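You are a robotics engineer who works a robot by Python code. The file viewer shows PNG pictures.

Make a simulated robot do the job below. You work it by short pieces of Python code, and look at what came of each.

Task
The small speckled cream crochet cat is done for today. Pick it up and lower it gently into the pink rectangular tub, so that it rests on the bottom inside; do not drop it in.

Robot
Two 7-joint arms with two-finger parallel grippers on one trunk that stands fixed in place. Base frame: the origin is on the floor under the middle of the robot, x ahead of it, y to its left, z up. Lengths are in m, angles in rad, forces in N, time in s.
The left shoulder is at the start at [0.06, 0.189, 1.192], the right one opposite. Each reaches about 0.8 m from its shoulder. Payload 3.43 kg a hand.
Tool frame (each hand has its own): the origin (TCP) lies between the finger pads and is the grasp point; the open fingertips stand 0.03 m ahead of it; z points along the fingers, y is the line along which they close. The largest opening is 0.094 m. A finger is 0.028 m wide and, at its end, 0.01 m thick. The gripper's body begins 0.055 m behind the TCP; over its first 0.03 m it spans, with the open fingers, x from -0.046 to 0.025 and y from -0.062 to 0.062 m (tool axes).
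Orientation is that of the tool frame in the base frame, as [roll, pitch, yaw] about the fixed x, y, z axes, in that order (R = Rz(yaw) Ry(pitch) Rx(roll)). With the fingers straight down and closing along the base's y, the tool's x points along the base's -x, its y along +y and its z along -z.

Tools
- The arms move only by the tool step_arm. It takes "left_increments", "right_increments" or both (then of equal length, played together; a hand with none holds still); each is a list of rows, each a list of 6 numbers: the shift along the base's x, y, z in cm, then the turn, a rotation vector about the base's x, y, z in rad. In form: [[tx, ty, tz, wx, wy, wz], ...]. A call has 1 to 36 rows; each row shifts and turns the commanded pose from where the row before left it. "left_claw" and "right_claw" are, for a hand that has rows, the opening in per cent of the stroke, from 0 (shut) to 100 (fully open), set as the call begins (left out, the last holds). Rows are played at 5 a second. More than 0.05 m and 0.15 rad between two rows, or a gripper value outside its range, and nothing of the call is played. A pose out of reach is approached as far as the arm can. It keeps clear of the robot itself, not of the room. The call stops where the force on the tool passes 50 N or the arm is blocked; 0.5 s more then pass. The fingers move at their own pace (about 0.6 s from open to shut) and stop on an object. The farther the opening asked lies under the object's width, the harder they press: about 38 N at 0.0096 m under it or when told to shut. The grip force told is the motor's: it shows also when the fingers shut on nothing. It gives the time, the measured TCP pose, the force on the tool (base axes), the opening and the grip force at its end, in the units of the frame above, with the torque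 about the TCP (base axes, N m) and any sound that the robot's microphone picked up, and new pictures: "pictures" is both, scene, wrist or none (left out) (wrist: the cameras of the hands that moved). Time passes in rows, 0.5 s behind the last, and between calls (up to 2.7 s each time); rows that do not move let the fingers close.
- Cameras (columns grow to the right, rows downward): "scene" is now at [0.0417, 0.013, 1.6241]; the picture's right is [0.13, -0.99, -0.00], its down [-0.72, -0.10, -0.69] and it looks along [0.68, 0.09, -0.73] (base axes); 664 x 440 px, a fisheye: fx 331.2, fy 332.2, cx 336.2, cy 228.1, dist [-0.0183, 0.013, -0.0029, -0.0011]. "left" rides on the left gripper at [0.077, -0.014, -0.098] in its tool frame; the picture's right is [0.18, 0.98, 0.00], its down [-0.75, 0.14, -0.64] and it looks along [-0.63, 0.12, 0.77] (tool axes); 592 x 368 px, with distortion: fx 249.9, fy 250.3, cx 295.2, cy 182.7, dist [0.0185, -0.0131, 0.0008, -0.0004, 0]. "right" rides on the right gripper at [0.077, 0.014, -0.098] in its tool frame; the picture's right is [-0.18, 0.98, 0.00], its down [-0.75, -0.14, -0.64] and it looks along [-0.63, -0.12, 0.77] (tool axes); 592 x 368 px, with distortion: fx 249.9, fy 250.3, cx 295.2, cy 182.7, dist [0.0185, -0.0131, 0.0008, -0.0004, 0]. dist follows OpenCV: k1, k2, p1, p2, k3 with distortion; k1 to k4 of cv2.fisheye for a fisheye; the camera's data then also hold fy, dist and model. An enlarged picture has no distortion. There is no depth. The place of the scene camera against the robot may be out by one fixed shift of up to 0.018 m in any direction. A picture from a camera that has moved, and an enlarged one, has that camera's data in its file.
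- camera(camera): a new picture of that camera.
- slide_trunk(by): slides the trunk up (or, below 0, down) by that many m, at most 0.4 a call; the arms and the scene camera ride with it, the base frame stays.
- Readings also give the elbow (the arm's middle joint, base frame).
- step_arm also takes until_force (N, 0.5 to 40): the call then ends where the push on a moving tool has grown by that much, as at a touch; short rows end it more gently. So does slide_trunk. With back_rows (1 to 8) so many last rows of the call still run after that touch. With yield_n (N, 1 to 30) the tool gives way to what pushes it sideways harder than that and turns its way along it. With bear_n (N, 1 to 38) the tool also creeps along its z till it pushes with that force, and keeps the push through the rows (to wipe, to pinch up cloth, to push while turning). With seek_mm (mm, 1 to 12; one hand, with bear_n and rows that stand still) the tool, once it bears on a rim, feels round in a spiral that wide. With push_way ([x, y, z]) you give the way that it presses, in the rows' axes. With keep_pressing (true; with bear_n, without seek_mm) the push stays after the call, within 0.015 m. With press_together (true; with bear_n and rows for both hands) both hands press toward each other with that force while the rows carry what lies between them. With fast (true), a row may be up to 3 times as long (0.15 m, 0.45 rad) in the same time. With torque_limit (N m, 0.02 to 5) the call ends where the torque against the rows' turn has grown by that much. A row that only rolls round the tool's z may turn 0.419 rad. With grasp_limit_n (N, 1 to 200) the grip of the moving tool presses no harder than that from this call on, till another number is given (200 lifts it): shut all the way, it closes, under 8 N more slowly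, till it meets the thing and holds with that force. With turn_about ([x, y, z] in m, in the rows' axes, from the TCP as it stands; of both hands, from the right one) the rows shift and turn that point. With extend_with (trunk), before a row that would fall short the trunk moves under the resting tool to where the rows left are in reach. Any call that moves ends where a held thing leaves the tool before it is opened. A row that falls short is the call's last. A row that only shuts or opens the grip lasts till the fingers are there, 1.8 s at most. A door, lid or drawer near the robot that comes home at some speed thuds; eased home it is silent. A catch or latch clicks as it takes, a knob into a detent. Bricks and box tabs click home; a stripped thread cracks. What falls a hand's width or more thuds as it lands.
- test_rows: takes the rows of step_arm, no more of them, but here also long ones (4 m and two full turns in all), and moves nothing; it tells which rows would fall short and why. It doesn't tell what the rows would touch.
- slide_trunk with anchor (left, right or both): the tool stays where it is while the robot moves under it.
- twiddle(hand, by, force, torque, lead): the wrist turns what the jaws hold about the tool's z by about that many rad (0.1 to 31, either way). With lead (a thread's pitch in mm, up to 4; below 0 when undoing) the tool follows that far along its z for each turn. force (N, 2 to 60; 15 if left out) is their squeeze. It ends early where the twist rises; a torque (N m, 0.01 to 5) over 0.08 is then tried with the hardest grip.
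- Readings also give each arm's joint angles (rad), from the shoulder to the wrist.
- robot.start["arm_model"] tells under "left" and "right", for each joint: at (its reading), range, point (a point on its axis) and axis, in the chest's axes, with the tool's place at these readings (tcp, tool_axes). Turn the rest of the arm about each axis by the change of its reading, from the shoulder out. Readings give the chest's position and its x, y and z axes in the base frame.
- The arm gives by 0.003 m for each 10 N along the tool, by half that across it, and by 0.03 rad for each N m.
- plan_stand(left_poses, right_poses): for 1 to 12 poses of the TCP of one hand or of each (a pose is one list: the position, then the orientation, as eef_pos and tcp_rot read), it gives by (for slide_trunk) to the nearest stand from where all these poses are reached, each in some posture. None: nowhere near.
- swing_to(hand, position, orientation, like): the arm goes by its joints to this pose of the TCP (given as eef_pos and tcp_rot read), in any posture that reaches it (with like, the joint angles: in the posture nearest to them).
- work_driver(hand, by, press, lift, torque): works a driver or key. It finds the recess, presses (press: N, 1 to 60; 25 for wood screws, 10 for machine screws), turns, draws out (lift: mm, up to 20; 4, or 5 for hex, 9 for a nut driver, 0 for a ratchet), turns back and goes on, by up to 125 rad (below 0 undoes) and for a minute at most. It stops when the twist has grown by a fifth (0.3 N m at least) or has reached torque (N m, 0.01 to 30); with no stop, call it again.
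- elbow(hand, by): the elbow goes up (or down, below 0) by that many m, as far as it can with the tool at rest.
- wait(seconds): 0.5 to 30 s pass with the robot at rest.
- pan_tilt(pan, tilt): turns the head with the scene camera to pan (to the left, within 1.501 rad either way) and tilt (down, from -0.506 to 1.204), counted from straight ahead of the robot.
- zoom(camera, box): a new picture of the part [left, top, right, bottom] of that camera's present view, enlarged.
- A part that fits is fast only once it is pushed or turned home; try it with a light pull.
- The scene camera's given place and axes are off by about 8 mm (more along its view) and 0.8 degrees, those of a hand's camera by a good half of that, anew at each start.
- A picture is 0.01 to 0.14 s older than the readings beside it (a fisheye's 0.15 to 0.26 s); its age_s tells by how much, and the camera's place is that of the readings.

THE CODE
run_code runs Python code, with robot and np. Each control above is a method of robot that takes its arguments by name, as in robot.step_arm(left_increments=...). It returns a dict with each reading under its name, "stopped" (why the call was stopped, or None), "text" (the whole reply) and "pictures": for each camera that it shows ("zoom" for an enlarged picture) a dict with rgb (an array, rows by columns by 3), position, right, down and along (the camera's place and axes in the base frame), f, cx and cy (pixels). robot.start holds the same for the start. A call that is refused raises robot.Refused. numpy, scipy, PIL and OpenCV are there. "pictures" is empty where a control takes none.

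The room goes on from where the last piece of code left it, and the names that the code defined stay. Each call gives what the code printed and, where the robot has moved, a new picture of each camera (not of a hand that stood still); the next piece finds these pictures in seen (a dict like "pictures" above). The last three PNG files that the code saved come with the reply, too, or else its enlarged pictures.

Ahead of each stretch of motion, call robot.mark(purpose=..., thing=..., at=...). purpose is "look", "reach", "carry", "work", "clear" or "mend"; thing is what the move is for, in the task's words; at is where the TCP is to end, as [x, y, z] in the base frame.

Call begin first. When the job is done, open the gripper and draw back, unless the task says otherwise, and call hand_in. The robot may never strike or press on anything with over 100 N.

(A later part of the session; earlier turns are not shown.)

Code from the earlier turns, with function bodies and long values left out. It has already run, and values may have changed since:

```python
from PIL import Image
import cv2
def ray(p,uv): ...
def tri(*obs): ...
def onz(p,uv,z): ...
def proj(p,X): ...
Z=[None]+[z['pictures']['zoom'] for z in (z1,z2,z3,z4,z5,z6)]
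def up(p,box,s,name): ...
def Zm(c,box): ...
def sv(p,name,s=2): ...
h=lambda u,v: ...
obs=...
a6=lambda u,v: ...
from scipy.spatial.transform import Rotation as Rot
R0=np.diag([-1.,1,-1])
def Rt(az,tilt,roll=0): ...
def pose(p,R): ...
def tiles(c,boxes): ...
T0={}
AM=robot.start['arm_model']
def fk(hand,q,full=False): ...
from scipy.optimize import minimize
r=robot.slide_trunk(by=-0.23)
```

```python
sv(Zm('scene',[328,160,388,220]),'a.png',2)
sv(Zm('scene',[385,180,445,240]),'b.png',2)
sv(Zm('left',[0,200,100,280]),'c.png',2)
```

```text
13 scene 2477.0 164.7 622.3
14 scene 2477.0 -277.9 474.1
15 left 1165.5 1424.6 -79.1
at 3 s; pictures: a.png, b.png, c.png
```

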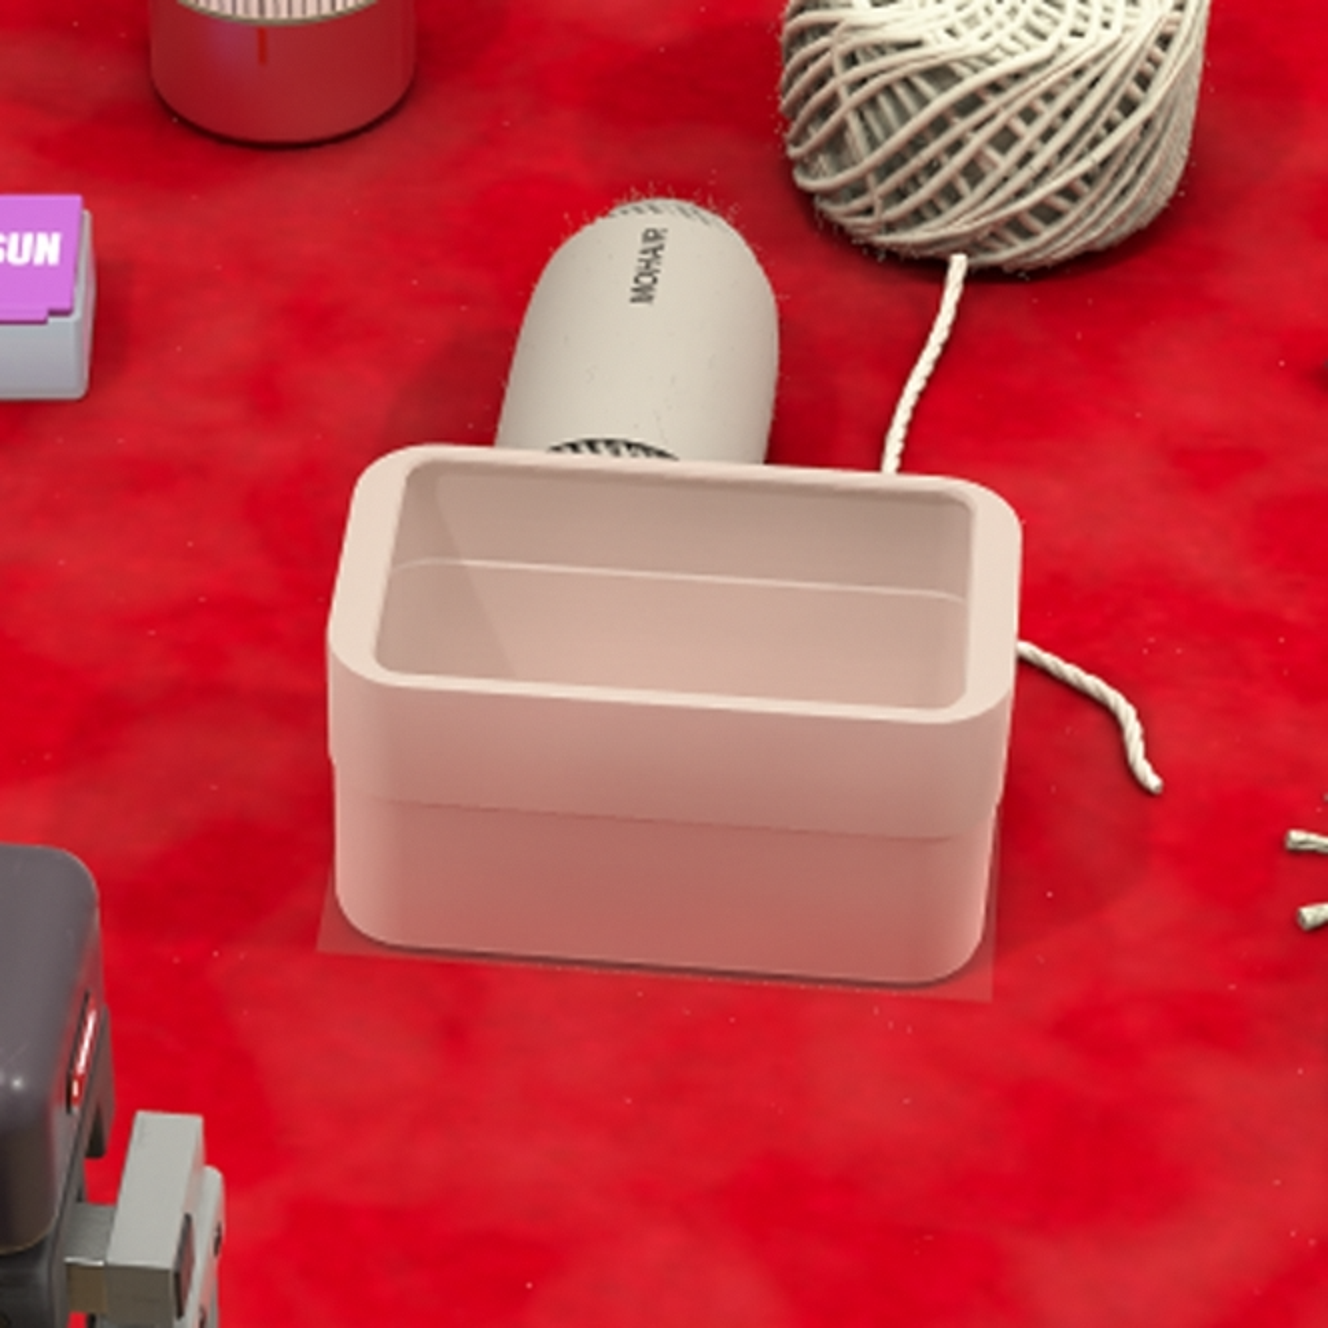

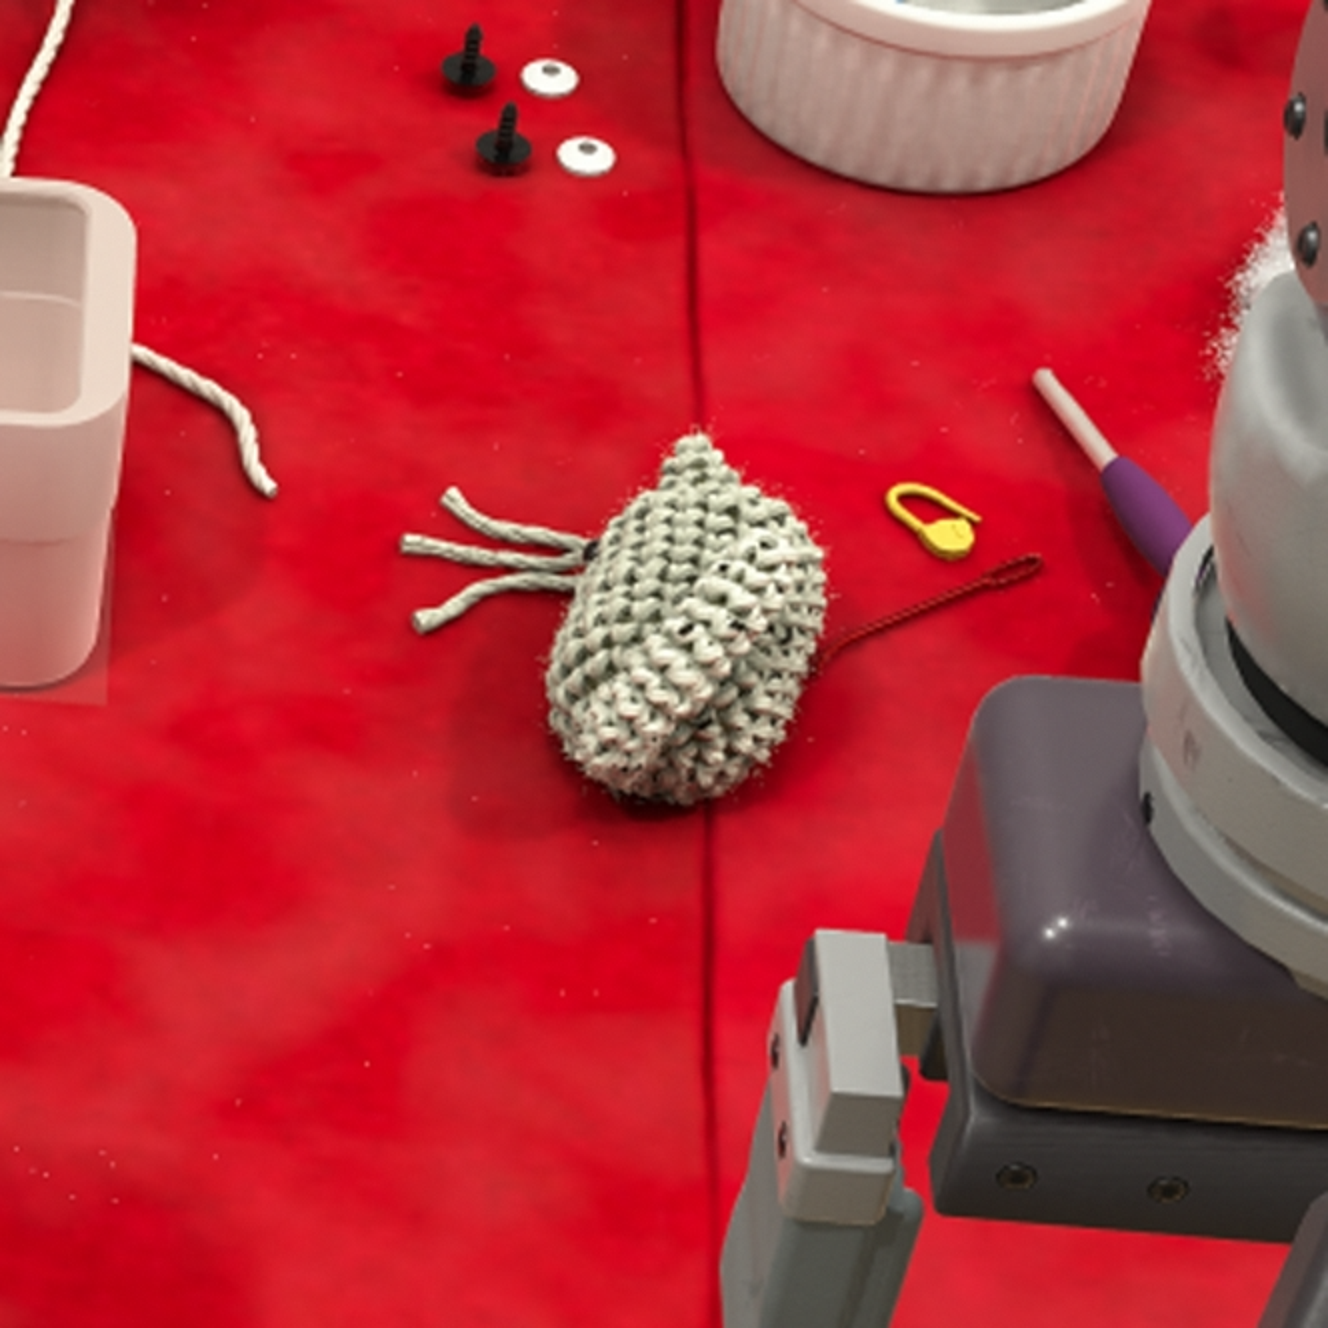

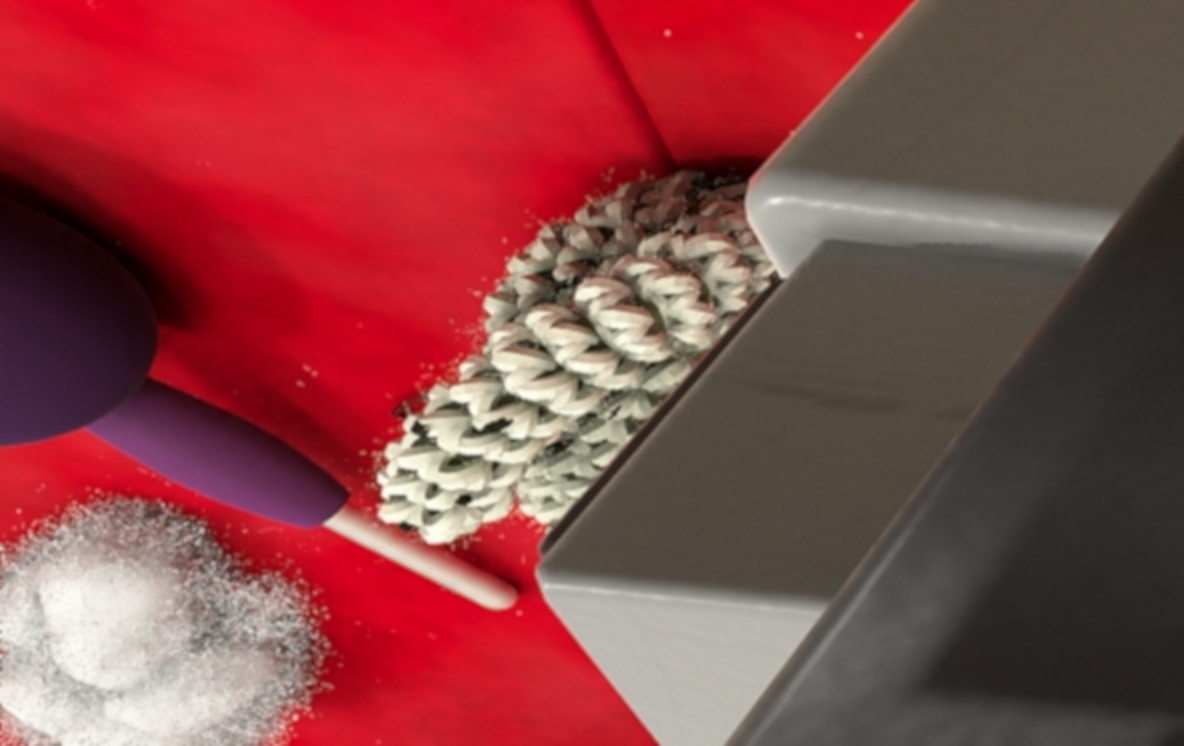

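```python
sv(Zm('scene',[330,225,460,300]),'a.png',2)
sv(Zm('right',[230,130,390,215]),'b.png',2)
sv(Zm('left',[0,100,170,200]),'c.png',2)
```

```text
16 scene 1582.7 30.3 156.1
17 right 926.3 241.1 224.4
18 left 865.6 1023.4 300.5
at 3 s; pictures: a.png, b.png, c.png
```

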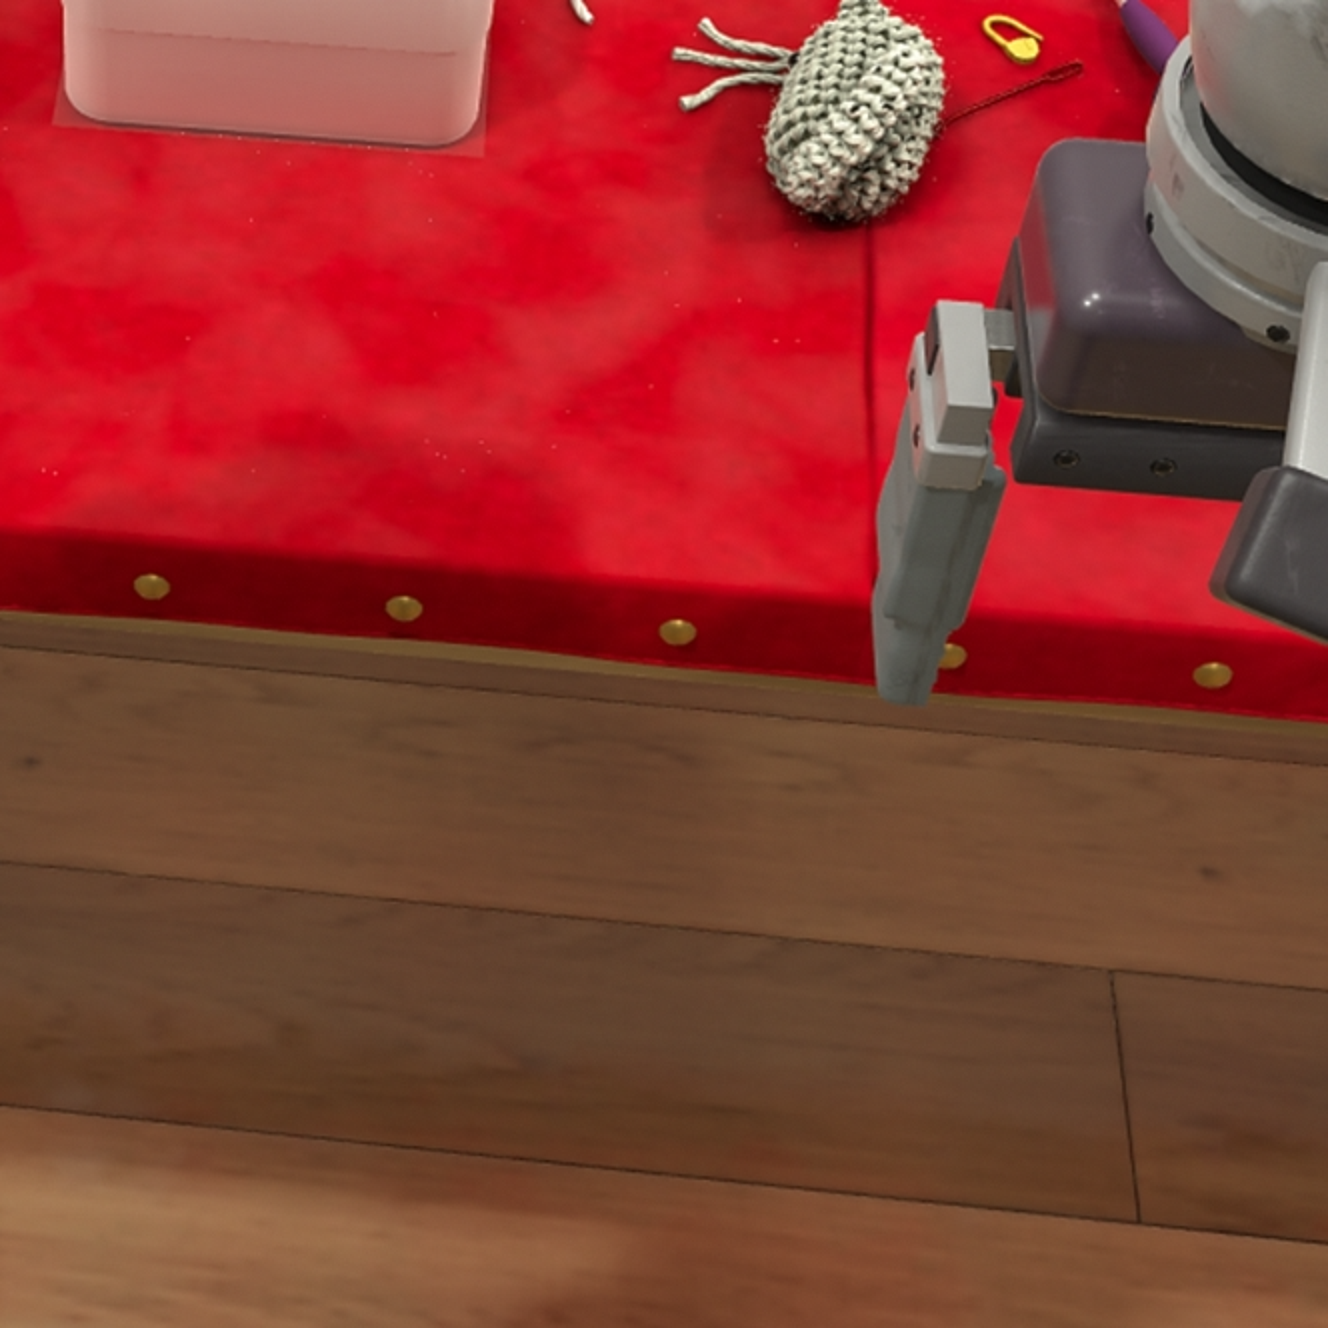

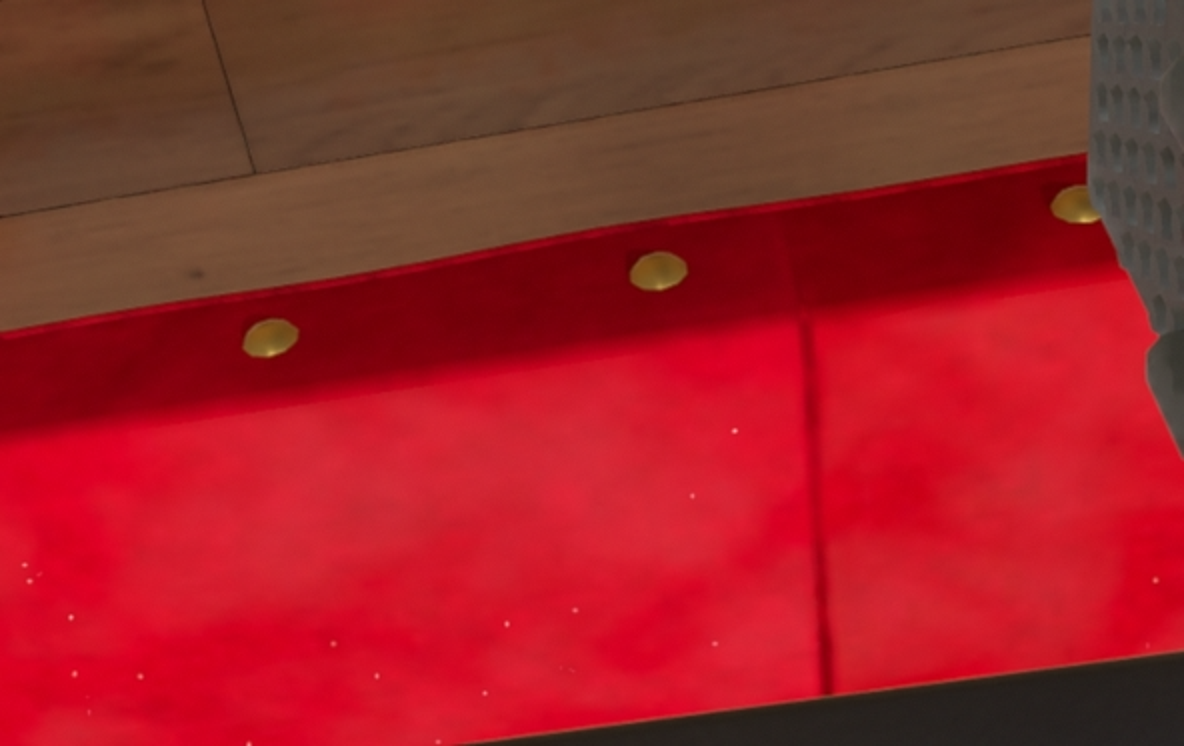

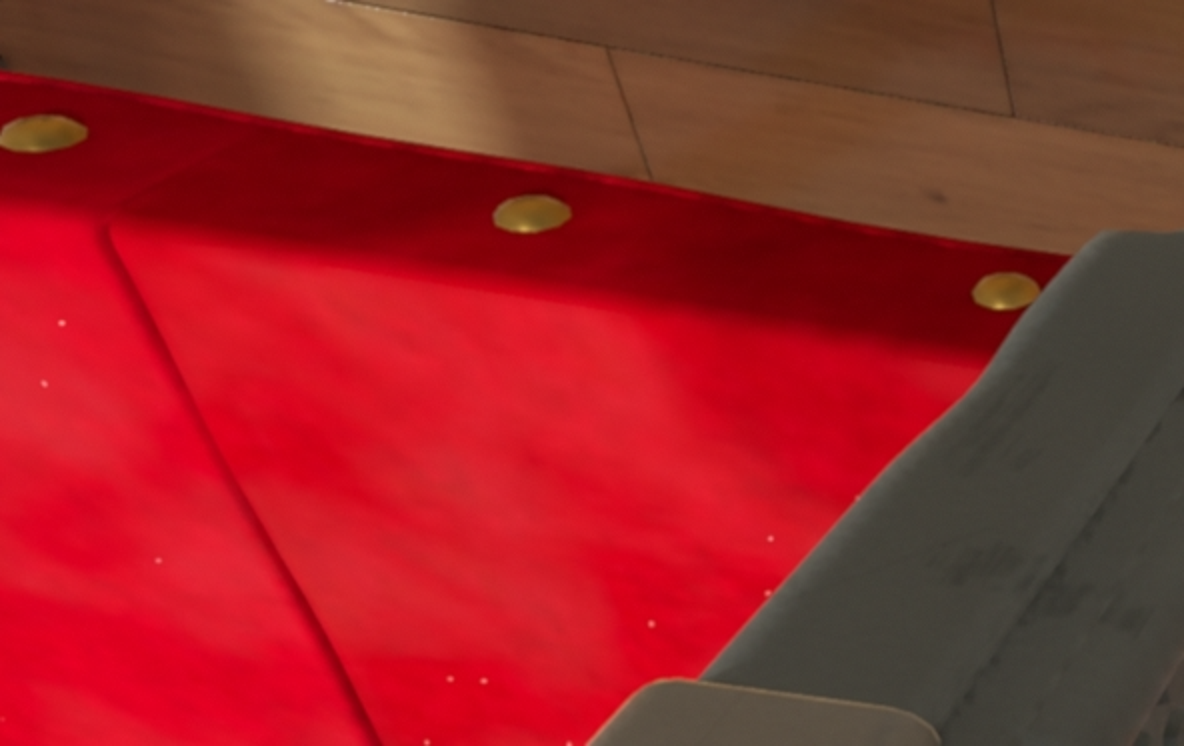

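```python
Z.append(T0['scene'][4]); print(len(Z)-1)
CAM={1:'scene',2:'right',3:'scene',4:'left',5:'right',6:'scene',7:'left',8:'left',9:'left',10:'right',11:'scene',12:'scene',13:'scene',14:'scene',15:'left',16:'scene',17:'right',18:'left',19:'scene'}
obs.pop('speck2');obs.pop('seam')
obs['studA']+=[(16,h(1212,675)),(17,h(271,338)),(19,(524,557))]
obs['studB']+=[(17,h(658,271)),(18,h(43,133)),(19,(369,543))]
obs['studC']+=[(16,h(677,632)),(18,h(531,213)),(17,h(1081,204)),(19,(210,527))]
obs['studD']+=[(16,h(403,608)),(18,h(1006,291)),(19,(49,511))]
obs['studE']+=[(16,h(151,586))]
obs['speck']+=[(17,h(735,431)),(18,h(62,323))]
obs['speck3']=[(17,h(692,496)),(18,h(44,384))]
obs['speck4']=[(17,h(714,644)),(18,h(158,560)),(9,h(492,560)),(10,h(388,595))]
obs['floor1']=[(16,h(1209,872)),(17,h(196,273))]
obs['floor2']=[(16,h(1112,970)),(17,h(255,174))]
obs['floor3']=[(16,h(29,762)),(18,h(937,196))]
obs['string']+=[(13,h(1156,790)),(14,h(271,492))]
obs['wh2']+=[(14,h(402,543))]
obs['washer']+=[(14,h(586,156))]
obs['yellow']+=[(14,h(948,535))]
obs['needle']+=[(14,h(1040,560))]
obs['hookjoint']+=[(14,h(1110,464)),(15,h(338,512))]
obs['hookend']=[(14,h(1040,373)),(15,h(508,600)),(2,(149,302))]
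obs['matL']+=[(13,h(318,951))]
obs['matR']+=[(13,h(990,1002)),(14,h(105,704))]
from scipy.optimize import least_squares
cal={c:np.zeros(6) for c in('scene','left','right')}
def corr(p,c,v=None):
    v=cal[c] if v is None else v
    M=np.stack([p['right'],p['down'],p['along']],1)
    M2=M@Rot.from_rotvec(v[3:]).as_matrix()
    q=dict(p);q.update(position=p['position']+M@v[:3],right=M2[:,0],down=M2[:,1],along=M2[:,2]);return q
C=lambda i:corr(Z[i],CAM[i])
def BA(verbose=True):
    keys=list(obs);cs=list(cal)
    x0=np.concatenate([cal[c] for c in cs]+[tri(*[(C(i),uv) for i,uv in obs[k]])[0] for k in keys])
    def res(x):
        cc={i:corr(Z[i],c,x[6*cs.index(c):6*cs.index(c)+6]) for i,c in CAM.items()}
        out=[]
        for j,k in enumerate(keys):
            X=x[18+3*j:21+3*j]
            for i,uv in obs[k]: out+=list((proj(cc[i],X)-uv)/Z[i]['f']/0.0012)
            if k.startswith('floor'): out.append(X[2]/0.002)
        for j,c in enumerate(cs):
            s=1 if c=='scene' else 0.5
            out+=list(x[6*j:6*j+3]/(0.007*s))+list(x[6*j+3:6*j+6]/(0.012*s))
        return np.array(out)
    s=least_squares(res,x0,loss='soft_l1',f_scale=2)
    for j,c in enumerate(cs): cal[c]=s.x[6*j:6*j+6];print(c,cal[c].round(4))
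    if verbose:
        for k in keys: print(k,tri(*[(C(i),uv) for i,uv in obs[k]]))
BA()
```

```text
19
scene [ 0.0072 -0.0077 -0.006  -0.0028 -0.0029  0.0203]
left [ 0.0034 -0.011   0.0104 -0.0138 -0.0027 -0.0067]
right [-0.0012 -0.0034  0.0085  0.0073  0.0003  0.0045]
studA (array([ 0.582 , -0.2273,  0.7159]), [0.0005, 0.0001, 0.0009, 0.0003, 0.0003])
studB (array([ 0.5823, -0.1582,  0.7136]), [0.0001, 0.0001, 0.0001, 0.0004, 0.0003])
studC (array([ 0.5823, -0.0862,  0.7143]), [0.0002, 0.0003, 0.0012, 0.0005, 0.0005, 0.0002])
studD (array([ 0.5828, -0.0121,  0.7143]), [0.0004, 0.0005, 0.0004, 0.001, 0.0007, 0.0003])
studE (array([0.582 , 0.0567, 0.7167]), [0.0005, 0.0002, 0.0004])
speck (array([ 0.6032, -0.1492,  0.7345]), [0.0002, 0.0003, 0.0, 0.0002])
hooktip (array([ 0.724 , -0.2513,  0.759 ]), [0.0001, 0.0005, 0.0005])
hookjoint (array([ 0.822 , -0.224 ,  0.7452]), [0.0004, 0.0003, 0.0003, 0.0003])
yellow (array([ 0.804 , -0.1919,  0.739 ]), [0.0003, 0.0004, 0.0002])
needle (array([ 0.8005, -0.2096,  0.7373]), [0.0001, 0.0002, 0.0003])
matL (array([0.7416, 0.1033, 0.7364]), [0.0005, 0.0007, 0.0006])
matR (array([ 0.7382, -0.0278,  0.7393]), [0.0002, 0.0003, 0.0001, 0.0003])
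string (array([ 0.8022, -0.0588,  0.7402]), [0.0008, 0.0011, 0.0003, 0.0001])
washer (array([ 0.9185, -0.1255,  0.7396]), [0.0004, 0.0003, 0.0001])
wh2 (array([ 0.7893, -0.085 ,  0.7402]), [0.0008, 0.0006, 0.0004])
speck3 (array([ 0.6163, -0.1582,  0.7348]), [0.0, 0.0])
speck4 (array([ 0.6538, -0.1582,  0.7353]), [0.0003, 0.0001, 0.0002, 0.0004])
floor1 (array([ 1.0067, -0.4502,  0.0124]), [0.0007, 0.0007])
floor2 (array([ 0.9555, -0.4003, -0.0075]), [0.0003, 0.0003])
floor3 (array([0.4561, 0.0687, 0.846 ]), [0.0207, 0.0207])
hookend (array([ 0.8553, -0.2146,  0.7402]), [0.0004, 0.0008, 0.0004])
at 3 s; pictures: none, as the robot has not moved
```

```python
obs['floor1'].append((18,h(937,196)));obs['floor2'].append((18,h(1014,116)))
obs.pop('floor3')
for c in cal: cal[c]=np.zeros(6)
for k in('floor1','floor2'): print([onz(C(i),uv,0) for i,uv in obs[k]])
f1,f2=obs.pop('floor1'),obs.pop('floor2')
BA()
for f in(f1,f2): print([onz(C(i),uv,0) for i,uv in f])
```

```text
[array([ 1.0276, -0.4567,  0.    ]), array([ 1.0282, -0.4597,  0.    ]), array([ 1.0158, -0.4529,  0.    ])]
[array([ 0.9613, -0.4013,  0.    ]), array([ 0.9636, -0.4029,  0.    ]), array([ 0.9518, -0.3958,  0.    ])]
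scene [ 0.0038 -0.0086 -0.0117  0.0007 -0.0008  0.02  ]
left [ 0.0006 -0.0044  0.0015 -0.0101  0.0036 -0.004 ]
right [ 0.001   0.002   0.0007  0.0104 -0.0021  0.0058]
studA (array([ 0.5795, -0.2254,  0.7257]), [0.0002, 0.0002, 0.0001, 0.0001, 0.0002])
studB (array([ 0.5795, -0.1565,  0.7246]), [0.0001, 0.0001, 0.0001, 0.0002, 0.0002])
studC (array([ 0.5794, -0.0848,  0.7253]), [0.0002, 0.0001, 0.0002, 0.0001, 0.0002, 0.0003])
studD (array([ 0.5796, -0.0111,  0.7259]), [0.0002, 0.0, 0.0003, 0.0004, 0.0002, 0.0001])
studE (array([0.5803, 0.058 , 0.7252]), [0.0001, 0.0004, 0.0003])
speck (array([ 0.6004, -0.1476,  0.7453]), [0.0001, 0.0002, 0.0001, 0.0001])
hooktip (array([ 0.7218, -0.2499,  0.7678]), [0.0004, 0.0004, 0.0003])
hookjoint (array([ 0.8196, -0.2228,  0.7535]), [0.0004, 0.0004, 0.0001, 0.0002])
yellow (array([ 0.8016, -0.1906,  0.7475]), [0.0001, 0.0003, 0.0003])
needle (array([ 0.7981, -0.2084,  0.7457]), [0.0004, 0.0002, 0.0003])
matL (array([0.7402, 0.1041, 0.7444]), [0.0003, 0.0003, 0.0])
matR (array([ 0.7371, -0.0266,  0.7468]), [0.0001, 0.0004, 0.0003, 0.0001])
string (array([ 0.8013, -0.0577,  0.7477]), [0.0004, 0.001, 0.0005, 0.0002])
washer (array([ 0.9182, -0.1247,  0.7468]), [0.0002, 0.0004, 0.0002])
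wh2 (array([ 0.7882, -0.0839,  0.7479]), [0.0006, 0.0004, 0.0004])
speck3 (array([ 0.6135, -0.1565,  0.7455]), [0.0001, 0.0001])
speck4 (array([ 0.6509, -0.1567,  0.7456]), [0.0002, 0.0001, 0.0002, 0.0004])
hookend (array([ 0.853 , -0.2136,  0.7484]), [0.0001, 0.0004, 0.0004])
[array([ 1.0227, -0.4567,  0.    ]), array([ 1.0147, -0.4567,  0.    ]), array([ 1.0268, -0.4479,  0.    ])]
[array([ 0.9575, -0.4004,  0.    ]), array([ 0.9513, -0.4001, -0.    ]), array([ 0.9622, -0.3909,  0.    ])]
at 3 s; pictures: none, as the robot has not moved
```

```python
TZ=0.745
# tub rim: (image, pixel, edge)
E=[(6,a6(150,445),'no'),(6,a6(800,501),'no'),(6,a6(230,86),'fo'),(6,a6(850,136),'fo'),(6,a6(86,260),'lo'),(6,a6(947,330),'ro'),(6,a6(150,270),'li'),(6,a6(885,320),'ri'),
(7,h(300,268),'no'),(7,h(740,334),'no'),(7,h(250,543),'fo'),(7,h(740,614),'fo'),(7,h(831,480),'lo'),(7,h(781,480),'li'),
(13,h(410,686),'no'),(13,h(900,722),'no'),(13,h(460,445),'fo'),(13,h(930,476),'fo'),(13,h(340,570),'lo'),(13,h(1019,600),'ro'),(13,h(389,570),'li'),(13,h(970,600),'ri'),
(13,h(420,675),'ni'),(13,h(900,708),'ni'),(13,h(460,460),'fi'),(13,h(930,490),'fi'),(6,a6(230,107),'fi'),(6,a6(840,156),'fi'),(7,h(250,526),'fi'),(7,h(730,596),'fi')]
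names=['no','fo','lo','ro','li','ri','ni','fi']
def rs(x):
    out=[]
    for i,uv,e in E:
        o,d=ray(C(i),uv);P=o+d*(x[0]-o[2])/d[2]-[0.777,0.039,0]
        u=P[0]*np.cos(x[1])+P[1]*np.sin(x[1]);v=-P[0]*np.sin(x[1])+P[1]*np.cos(x[1])
        out.append((u if e[0] in 'nf' else v)-x[2+names.index(e)])
    return np.array(out)*1000
s=least_squares(rs,[0.81,0]+[0]*8);print(s.x[:2],dict(zip(names,s.x[2:].round(4))),np.abs(s.fun).max())
for uv in [(400,946),(900,983)]: print(onz(C(13),h(*uv),TZ))
c5=lambda u,v:(130+u/3,30+v/3)
print('ear',tri((C(3),(343,257)),(C(5),(268,293)),(C(14),h(695,436))))
print('eye',tri((C(5),c5(556,556)),(C(14),h(590,550))))
print('sp1',tri((C(5),c5(443,358)),(C(14),h(686,629))))
print('sp2',tri((C(5),c5(360,385)),(C(14),h(742,624))))
print('sp3',tri((C(5),c5(349,243)),(C(14),h(703,725))))
print('sp4',tri((C(5),c5(397,492)),(C(14),h(722,566))))
up(Z[14],(240,200,440,420),5,'a.png');up(Z[3],(250,240,420,430),6,'b.png');up(Z[8],(360,80,500,210),7,'c.png')
```

```text
[ 0.81419479 -0.00899226] {'no': np.float64(-0.038), 'fo': np.float64(0.0348), 'lo': np.float64(0.0634), 'ro': np.float64(-0.0644), 'li': np.float64(0.0539), 'ri': np.float64(-0.0553), 'ni': np.float64(-0.0347), 'fi': np.float64(0.0303)} 0.9686210327005604
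[0.7427 0.0883 0.745 ]
[ 0.7422 -0.0091  0.745 ]
ear (array([ 0.7891, -0.1357,  0.7792]), [0.0005, 0.0004, 0.0003])
eye (array([ 0.7684, -0.1164,  0.767 ]), [0.0002, 0.0002])
sp1 (array([ 0.7192, -0.1279,  0.7928]), [0.0001, 0.0001])
sp2 (array([ 0.7183, -0.137 ,  0.7961]), [0.0004, 0.0004])
sp3 (array([ 0.7202, -0.135 ,  0.7684]), [0.0001, 0.0001])
sp4 (array([ 0.7328, -0.1344,  0.7965]), [0.0001, 0.0001])
at 3 s; pictures: a.png, b.png, c.png
```

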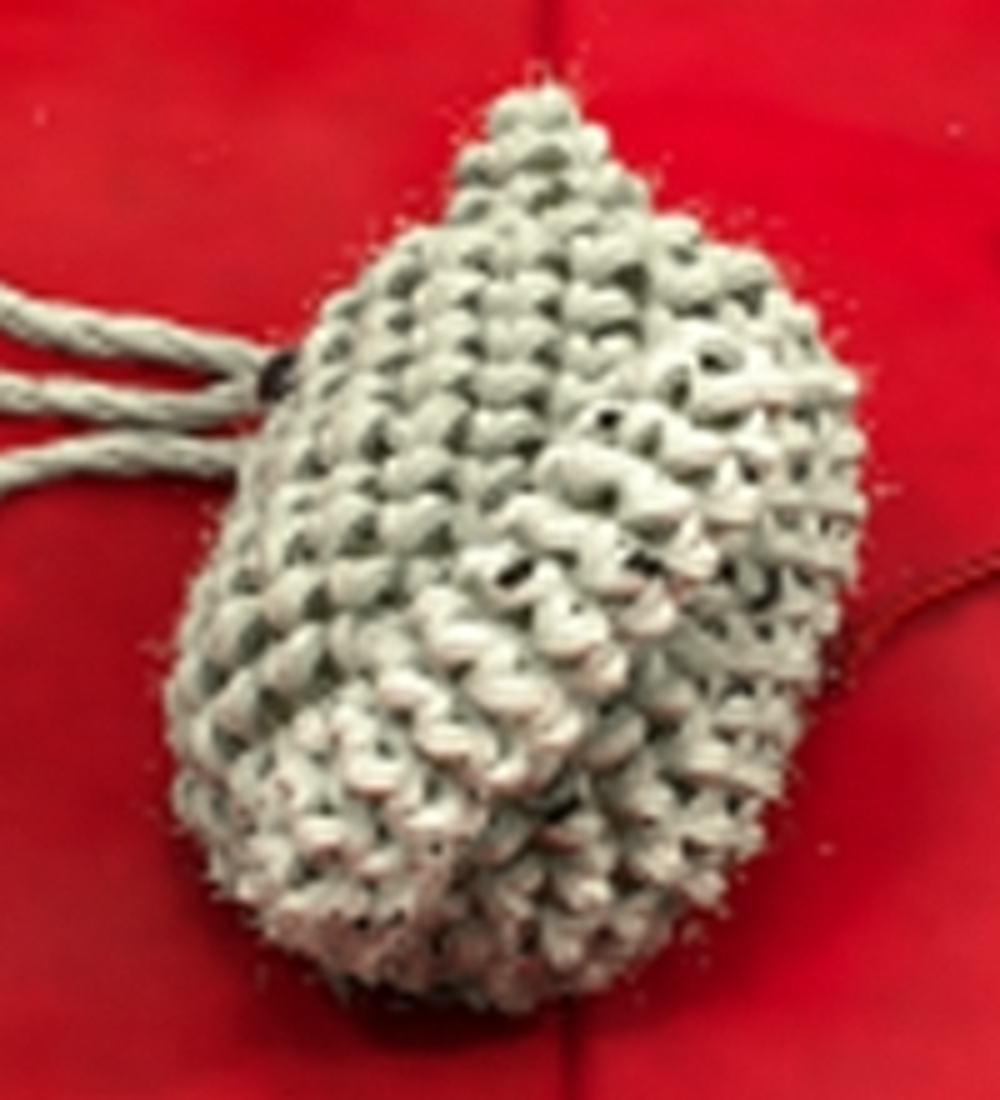

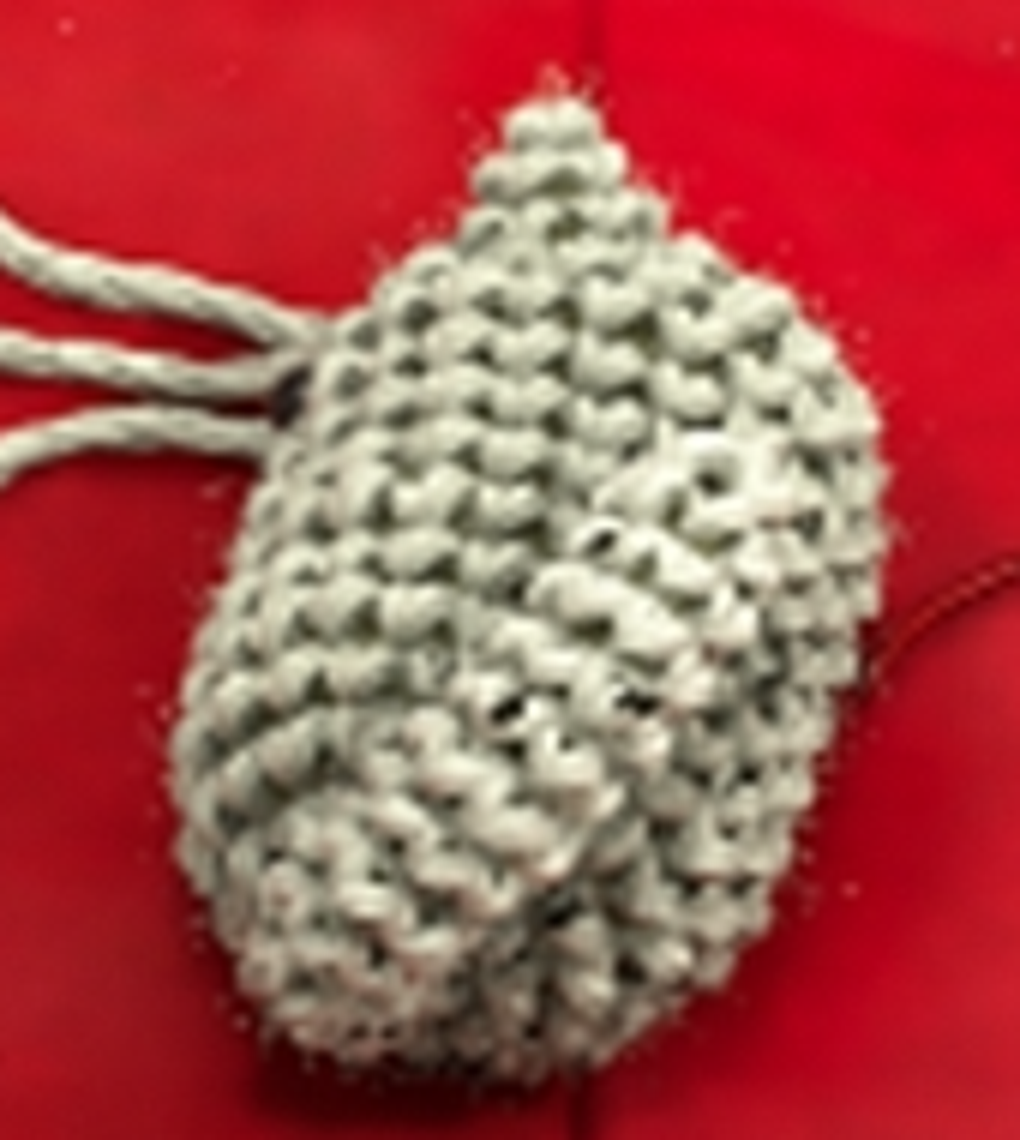

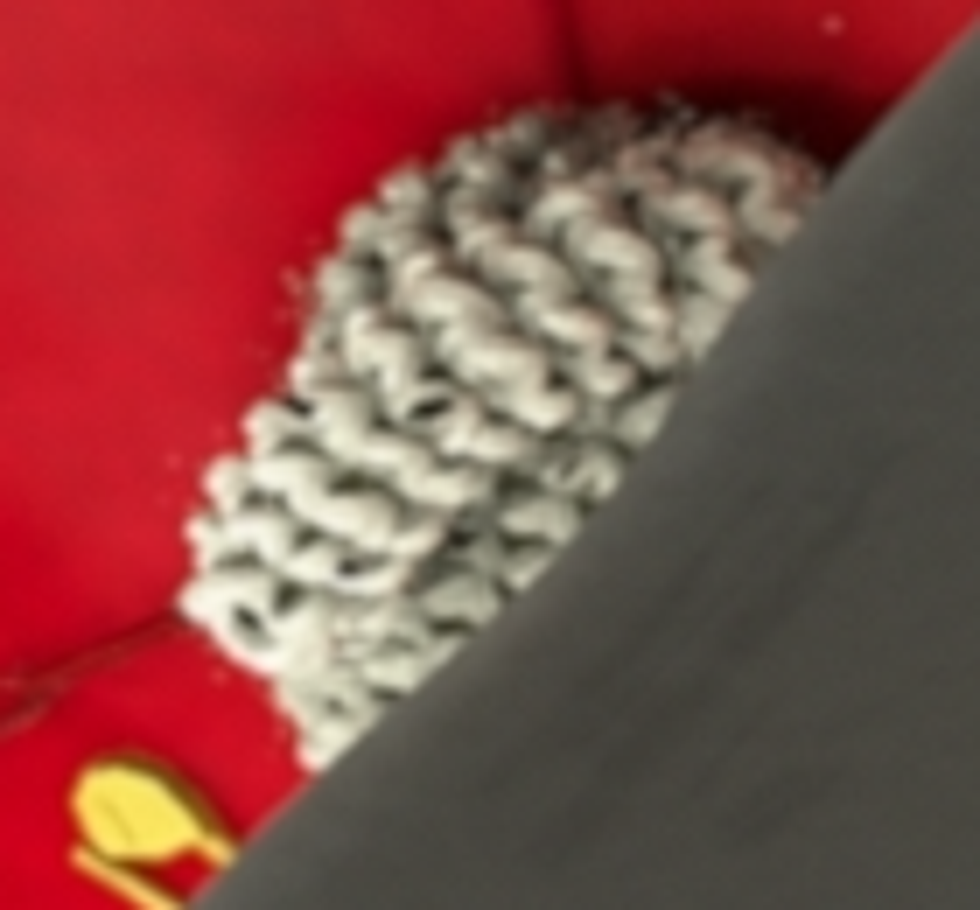

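```python
from scipy import ndimage as ndi
def projN(p,X):
    v=X-p['position'];zz=v@p['along']
    return p['cx']+p['f']*(v@p['right'])/zz,p['cy']+p['f']*(v@p['down'])/zz
def catmask(p):
    im=p['rgb'].astype(float);m=(im[...,1]>0.62*im[...,0])
    return m
def sweep(ref,others,box,drange,sig=3.5,step=0.0005):
    p=C(ref);u,v=np.meshgrid(np.arange(box[0],box[2]),np.arange(box[1],box[3]))
    D=((u-p['cx'])/p['f'])[...,None]*p['right']+((v-p['cy'])/p['f'])[...,None]*p['down']+p['along']
    D/=np.linalg.norm(D,axis=-1,keepdims=True)
    g=lambda a:ndi.gaussian_filter(a,sig)
    A=p['rgb'][box[1]:box[3],box[0]:box[2],1].astype(np.float32);mA=g(A);vA=g(A*A)-mA**2
    ds=np.arange(*drange,step);S=[]
    oc=[C(o) for o in others]
    for d in ds:
        X=p['position']+D*d;s=0
        for q in oc:
            uu,vv=projN(q,X);B=cv2.remap(q['rgb'][...,1].astype(np.float32),uu.astype(np.float32),vv.astype(np.float32),cv2.INTER_LINEAR)
            mB=g(B);s=s+(g(A*B)-mA*mB)/np.sqrt((vA+20)*(g(B*B)-mB**2+20))
        S.append(ndi.gaussian_filter(s/len(oc),1.5))
    S=np.array(S);k=S.argmax(0);sc=S.max(0)
    return p['position']+D*ds[k][...,None],sc,catmask(p)[box[1]:box[3],box[0]:box[2]],p['rgb'][box[1]:box[3],box[0]:box[2]]
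d0=np.linalg.norm(C(5)['position']-[0.745,-0.133,0.775])
X,sc,m,col=sweep(5,[3,14],(170,55,340,305),(d0-0.05,d0+0.05))
ok=m&(sc>0.5);PC=X[ok];PCc=col[ok];print(len(PC),PC.min(0),PC.max(0))
def plot3(P,name,cols=None,c=(0.75,-0.133,0.775),s=5000,az=0):
    W=560;img=np.full((W,3*W,3),255,np.uint8)
    Q=(P-c)@Rot.from_euler('z',az).as_matrix()
    cm=cv2.applyColorMap(np.clip((P[:,2]-0.745)/0.06*255,0,255).astype(np.uint8)[:,None],cv2.COLORMAP_TURBO)[:,0,::-1] if cols is None else cols
    for j in range(3):
        for t in np.arange(-0.05,0.051,0.01):
            a=int(W/2+t*s);img[:,j*W+a]=(120,)*3 if abs(t)<1e-6 else (215,)*3;img[a,j*W:(j+1)*W]=(120,)*3 if abs(t)<1e-6 else (215,)*3
    for j,(a,b,o) in enumerate([(-Q[:,1],-Q[:,0],Q[:,2]),(Q[:,0],-Q[:,2],-Q[:,1]),(-Q[:,1],-Q[:,2],-Q[:,0])]):
        for i in np.argsort(o):
            x=int(W/2+a[i]*s);y=int(W/2+b[i]*s)
            if 1<x<W-2 and 1<y<W-2: img[y-1:y+2,j*W+x-1:j*W+x+2]=cm[i]
    Image.fromarray(img).save(name)
plot3(PC,'a.png');plot3(PC,'b.png',PCc);plot3(PC,'c.png',az=-0.8)
```

```text
24076 [ 0.70885322 -0.16158423  0.74427507] [ 0.79315557 -0.10595733  0.81516341]
at 3 s; pictures: a.png, b.png, c.png
```

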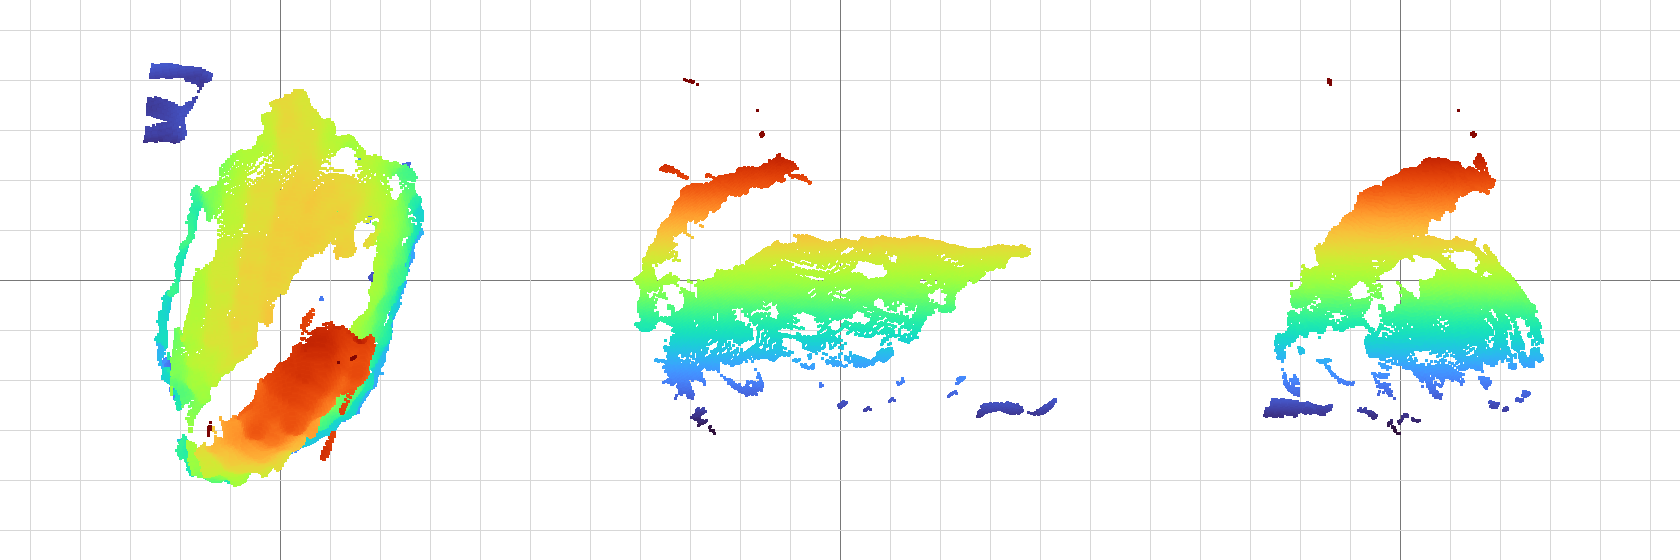

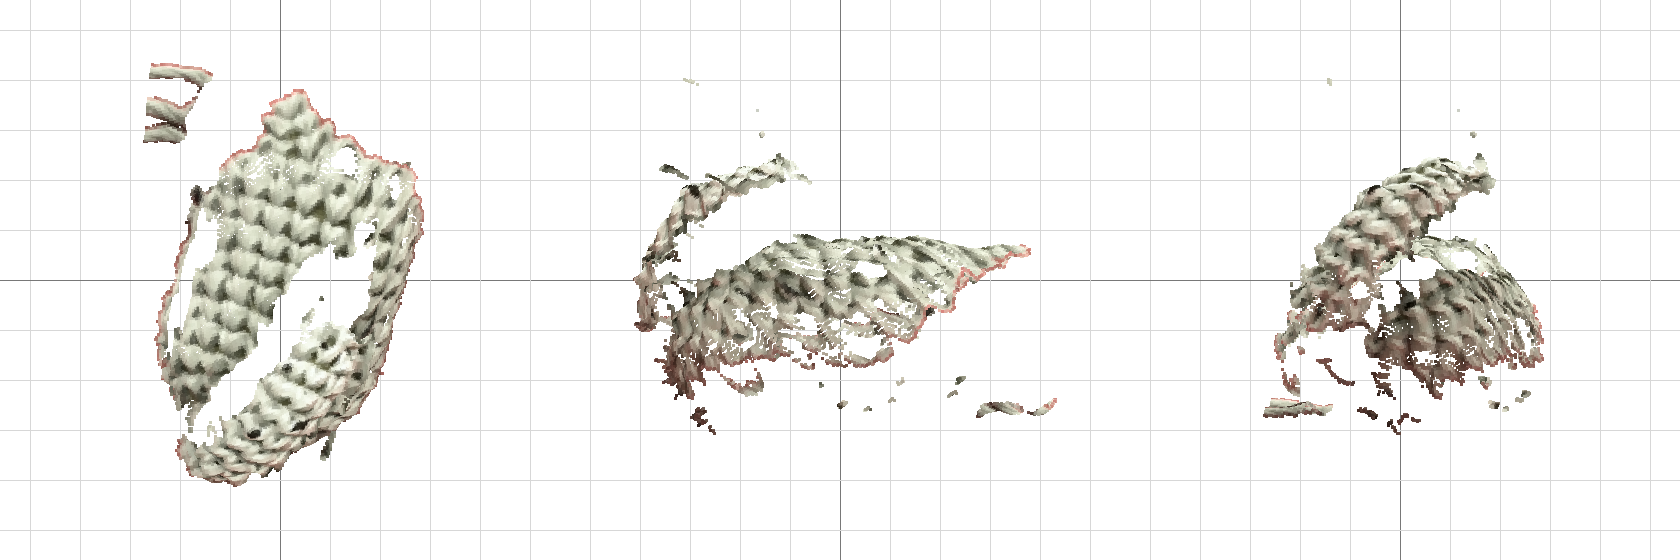

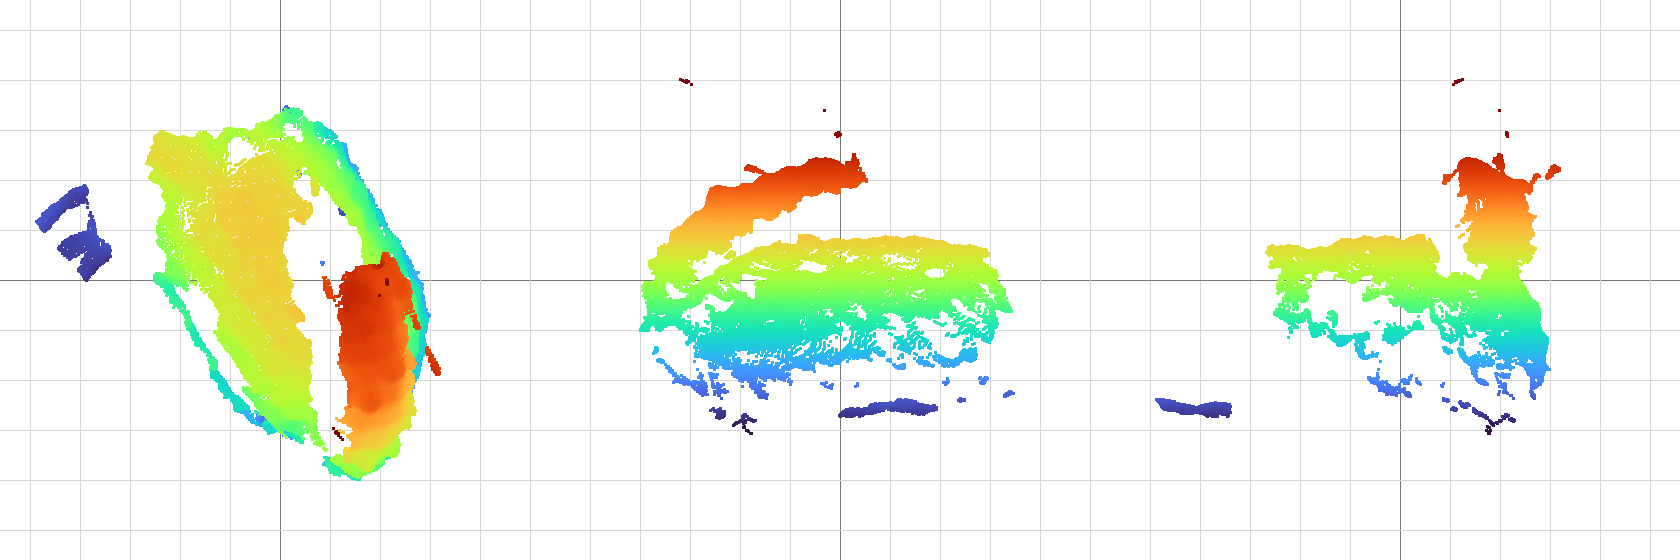

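```python
st=r
def TP(st,hand='right'): return np.array(st[hand+'_eef_pos']),Rot.from_euler('xyz',st[hand+'_tcp_rot']).as_matrix()
pr,Rr=TP(st)
pz=Zm('right',[350,90,530,225]);CAM[len(Z)-1]='right';i1=len(Z)-1
pz2=Zm('right',[100,125,260,250]);CAM[len(Z)-1]='right';i2=len(Z)-1
def ortho(p,o,a,b,ra,rb,s=8000):
    A,B=np.meshgrid(np.arange(ra[0],ra[1],1/s),np.arange(rb[0],rb[1],1/s))
    X=o+A[...,None]*a+B[...,None]*b;u,v=projN(p,X)
    im=cv2.remap(p['rgb'],u.astype(np.float32),v.astype(np.float32),cv2.INTER_CUBIC).copy()
    for t in np.arange(np.ceil(ra[0]*100),ra[1]*100): im[::3,min(int((t/100-ra[0])*s),im.shape[1]-1)]=(255,255,0) if t==0 else (0,255,255)
    for t in np.arange(np.ceil(rb[0]*100),rb[1]*100): im[min(int((t/100-rb[0])*s),im.shape[0]-1),::3]=(255,255,0) if t==0 else (0,255,255)
    return im
ims=[ortho(C(i),pr+Rr[:,1]*y,Rr[:,0],Rr[:,2],(-0.03,0.03),(-0.06,0.04)) for i,y in((i1,0.047),(i2,-0.047))]
pl0,Rl0=TP(robot.start,'left');pr0,Rr0=TP(robot.start)
ims+=[ortho(C(11),pl0+Rl0[:,0]*0.012,Rl0[:,1],Rl0[:,2],(0.03,0.08),(-0.06,0.04)),ortho(C(11),pl0+Rl0[:,0]*0.012,Rl0[:,1],Rl0[:,2],(-0.08,-0.03),(-0.06,0.04))]
Image.fromarray(np.hstack(ims)).save('a.png');sv(pz,'b.png')
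def row_to(p0,R0_,p1,R1): return list(map(float,(np.array(p1)-p0)*100))+list(map(float,Rot.from_matrix(R1@R0_.T).as_rotvec()))
SH=np.array([0.059,-0.189,0.962])
for th in (0.7,0.8,0.9):
  for dw in (0.58,0.586,0.59,0.594):
    R=Rt(0.55,th);w=SH+dw*np.array([np.cos(0.2),np.sin(0.2),0]);p=w+0.205*R[:,2]
    print(th,dw,p.round(3),robot.test_rows(right_increments=[row_to(pr,Rr,p,R)])['text'][:200])
```

```text
20 right 693.1 -104.5 256.2
21 right 748.0 638.6 172.4
0.7 0.58 [ 0.74  -0.005  0.805] every row is in reach
0.7 0.586 [ 0.746 -0.004  0.805] every row is in reach
0.7 0.59 [ 0.75  -0.003  0.805] every row is in reach
0.7 0.594 [ 0.754 -0.002  0.805] every row is in reach
0.8 0.58 [0.753 0.003 0.819] every row is in reach
0.8 0.586 [0.759 0.004 0.819] every row is in reach
0.8 0.59 [0.763 0.005 0.819] every row is in reach
0.8 0.594 [0.767 0.006 0.819] every row is in reach
0.9 0.58 [0.764 0.01  0.835] every row is in reach
0.9 0.586 [0.77  0.011 0.835] every row is in reach
0.9 0.59 [0.774 0.012 0.835] every row is in reach
0.9 0.594 [0.778 0.013 0.835] every row is in reach
at 3 s; pictures: scene, a.png, b.png
```

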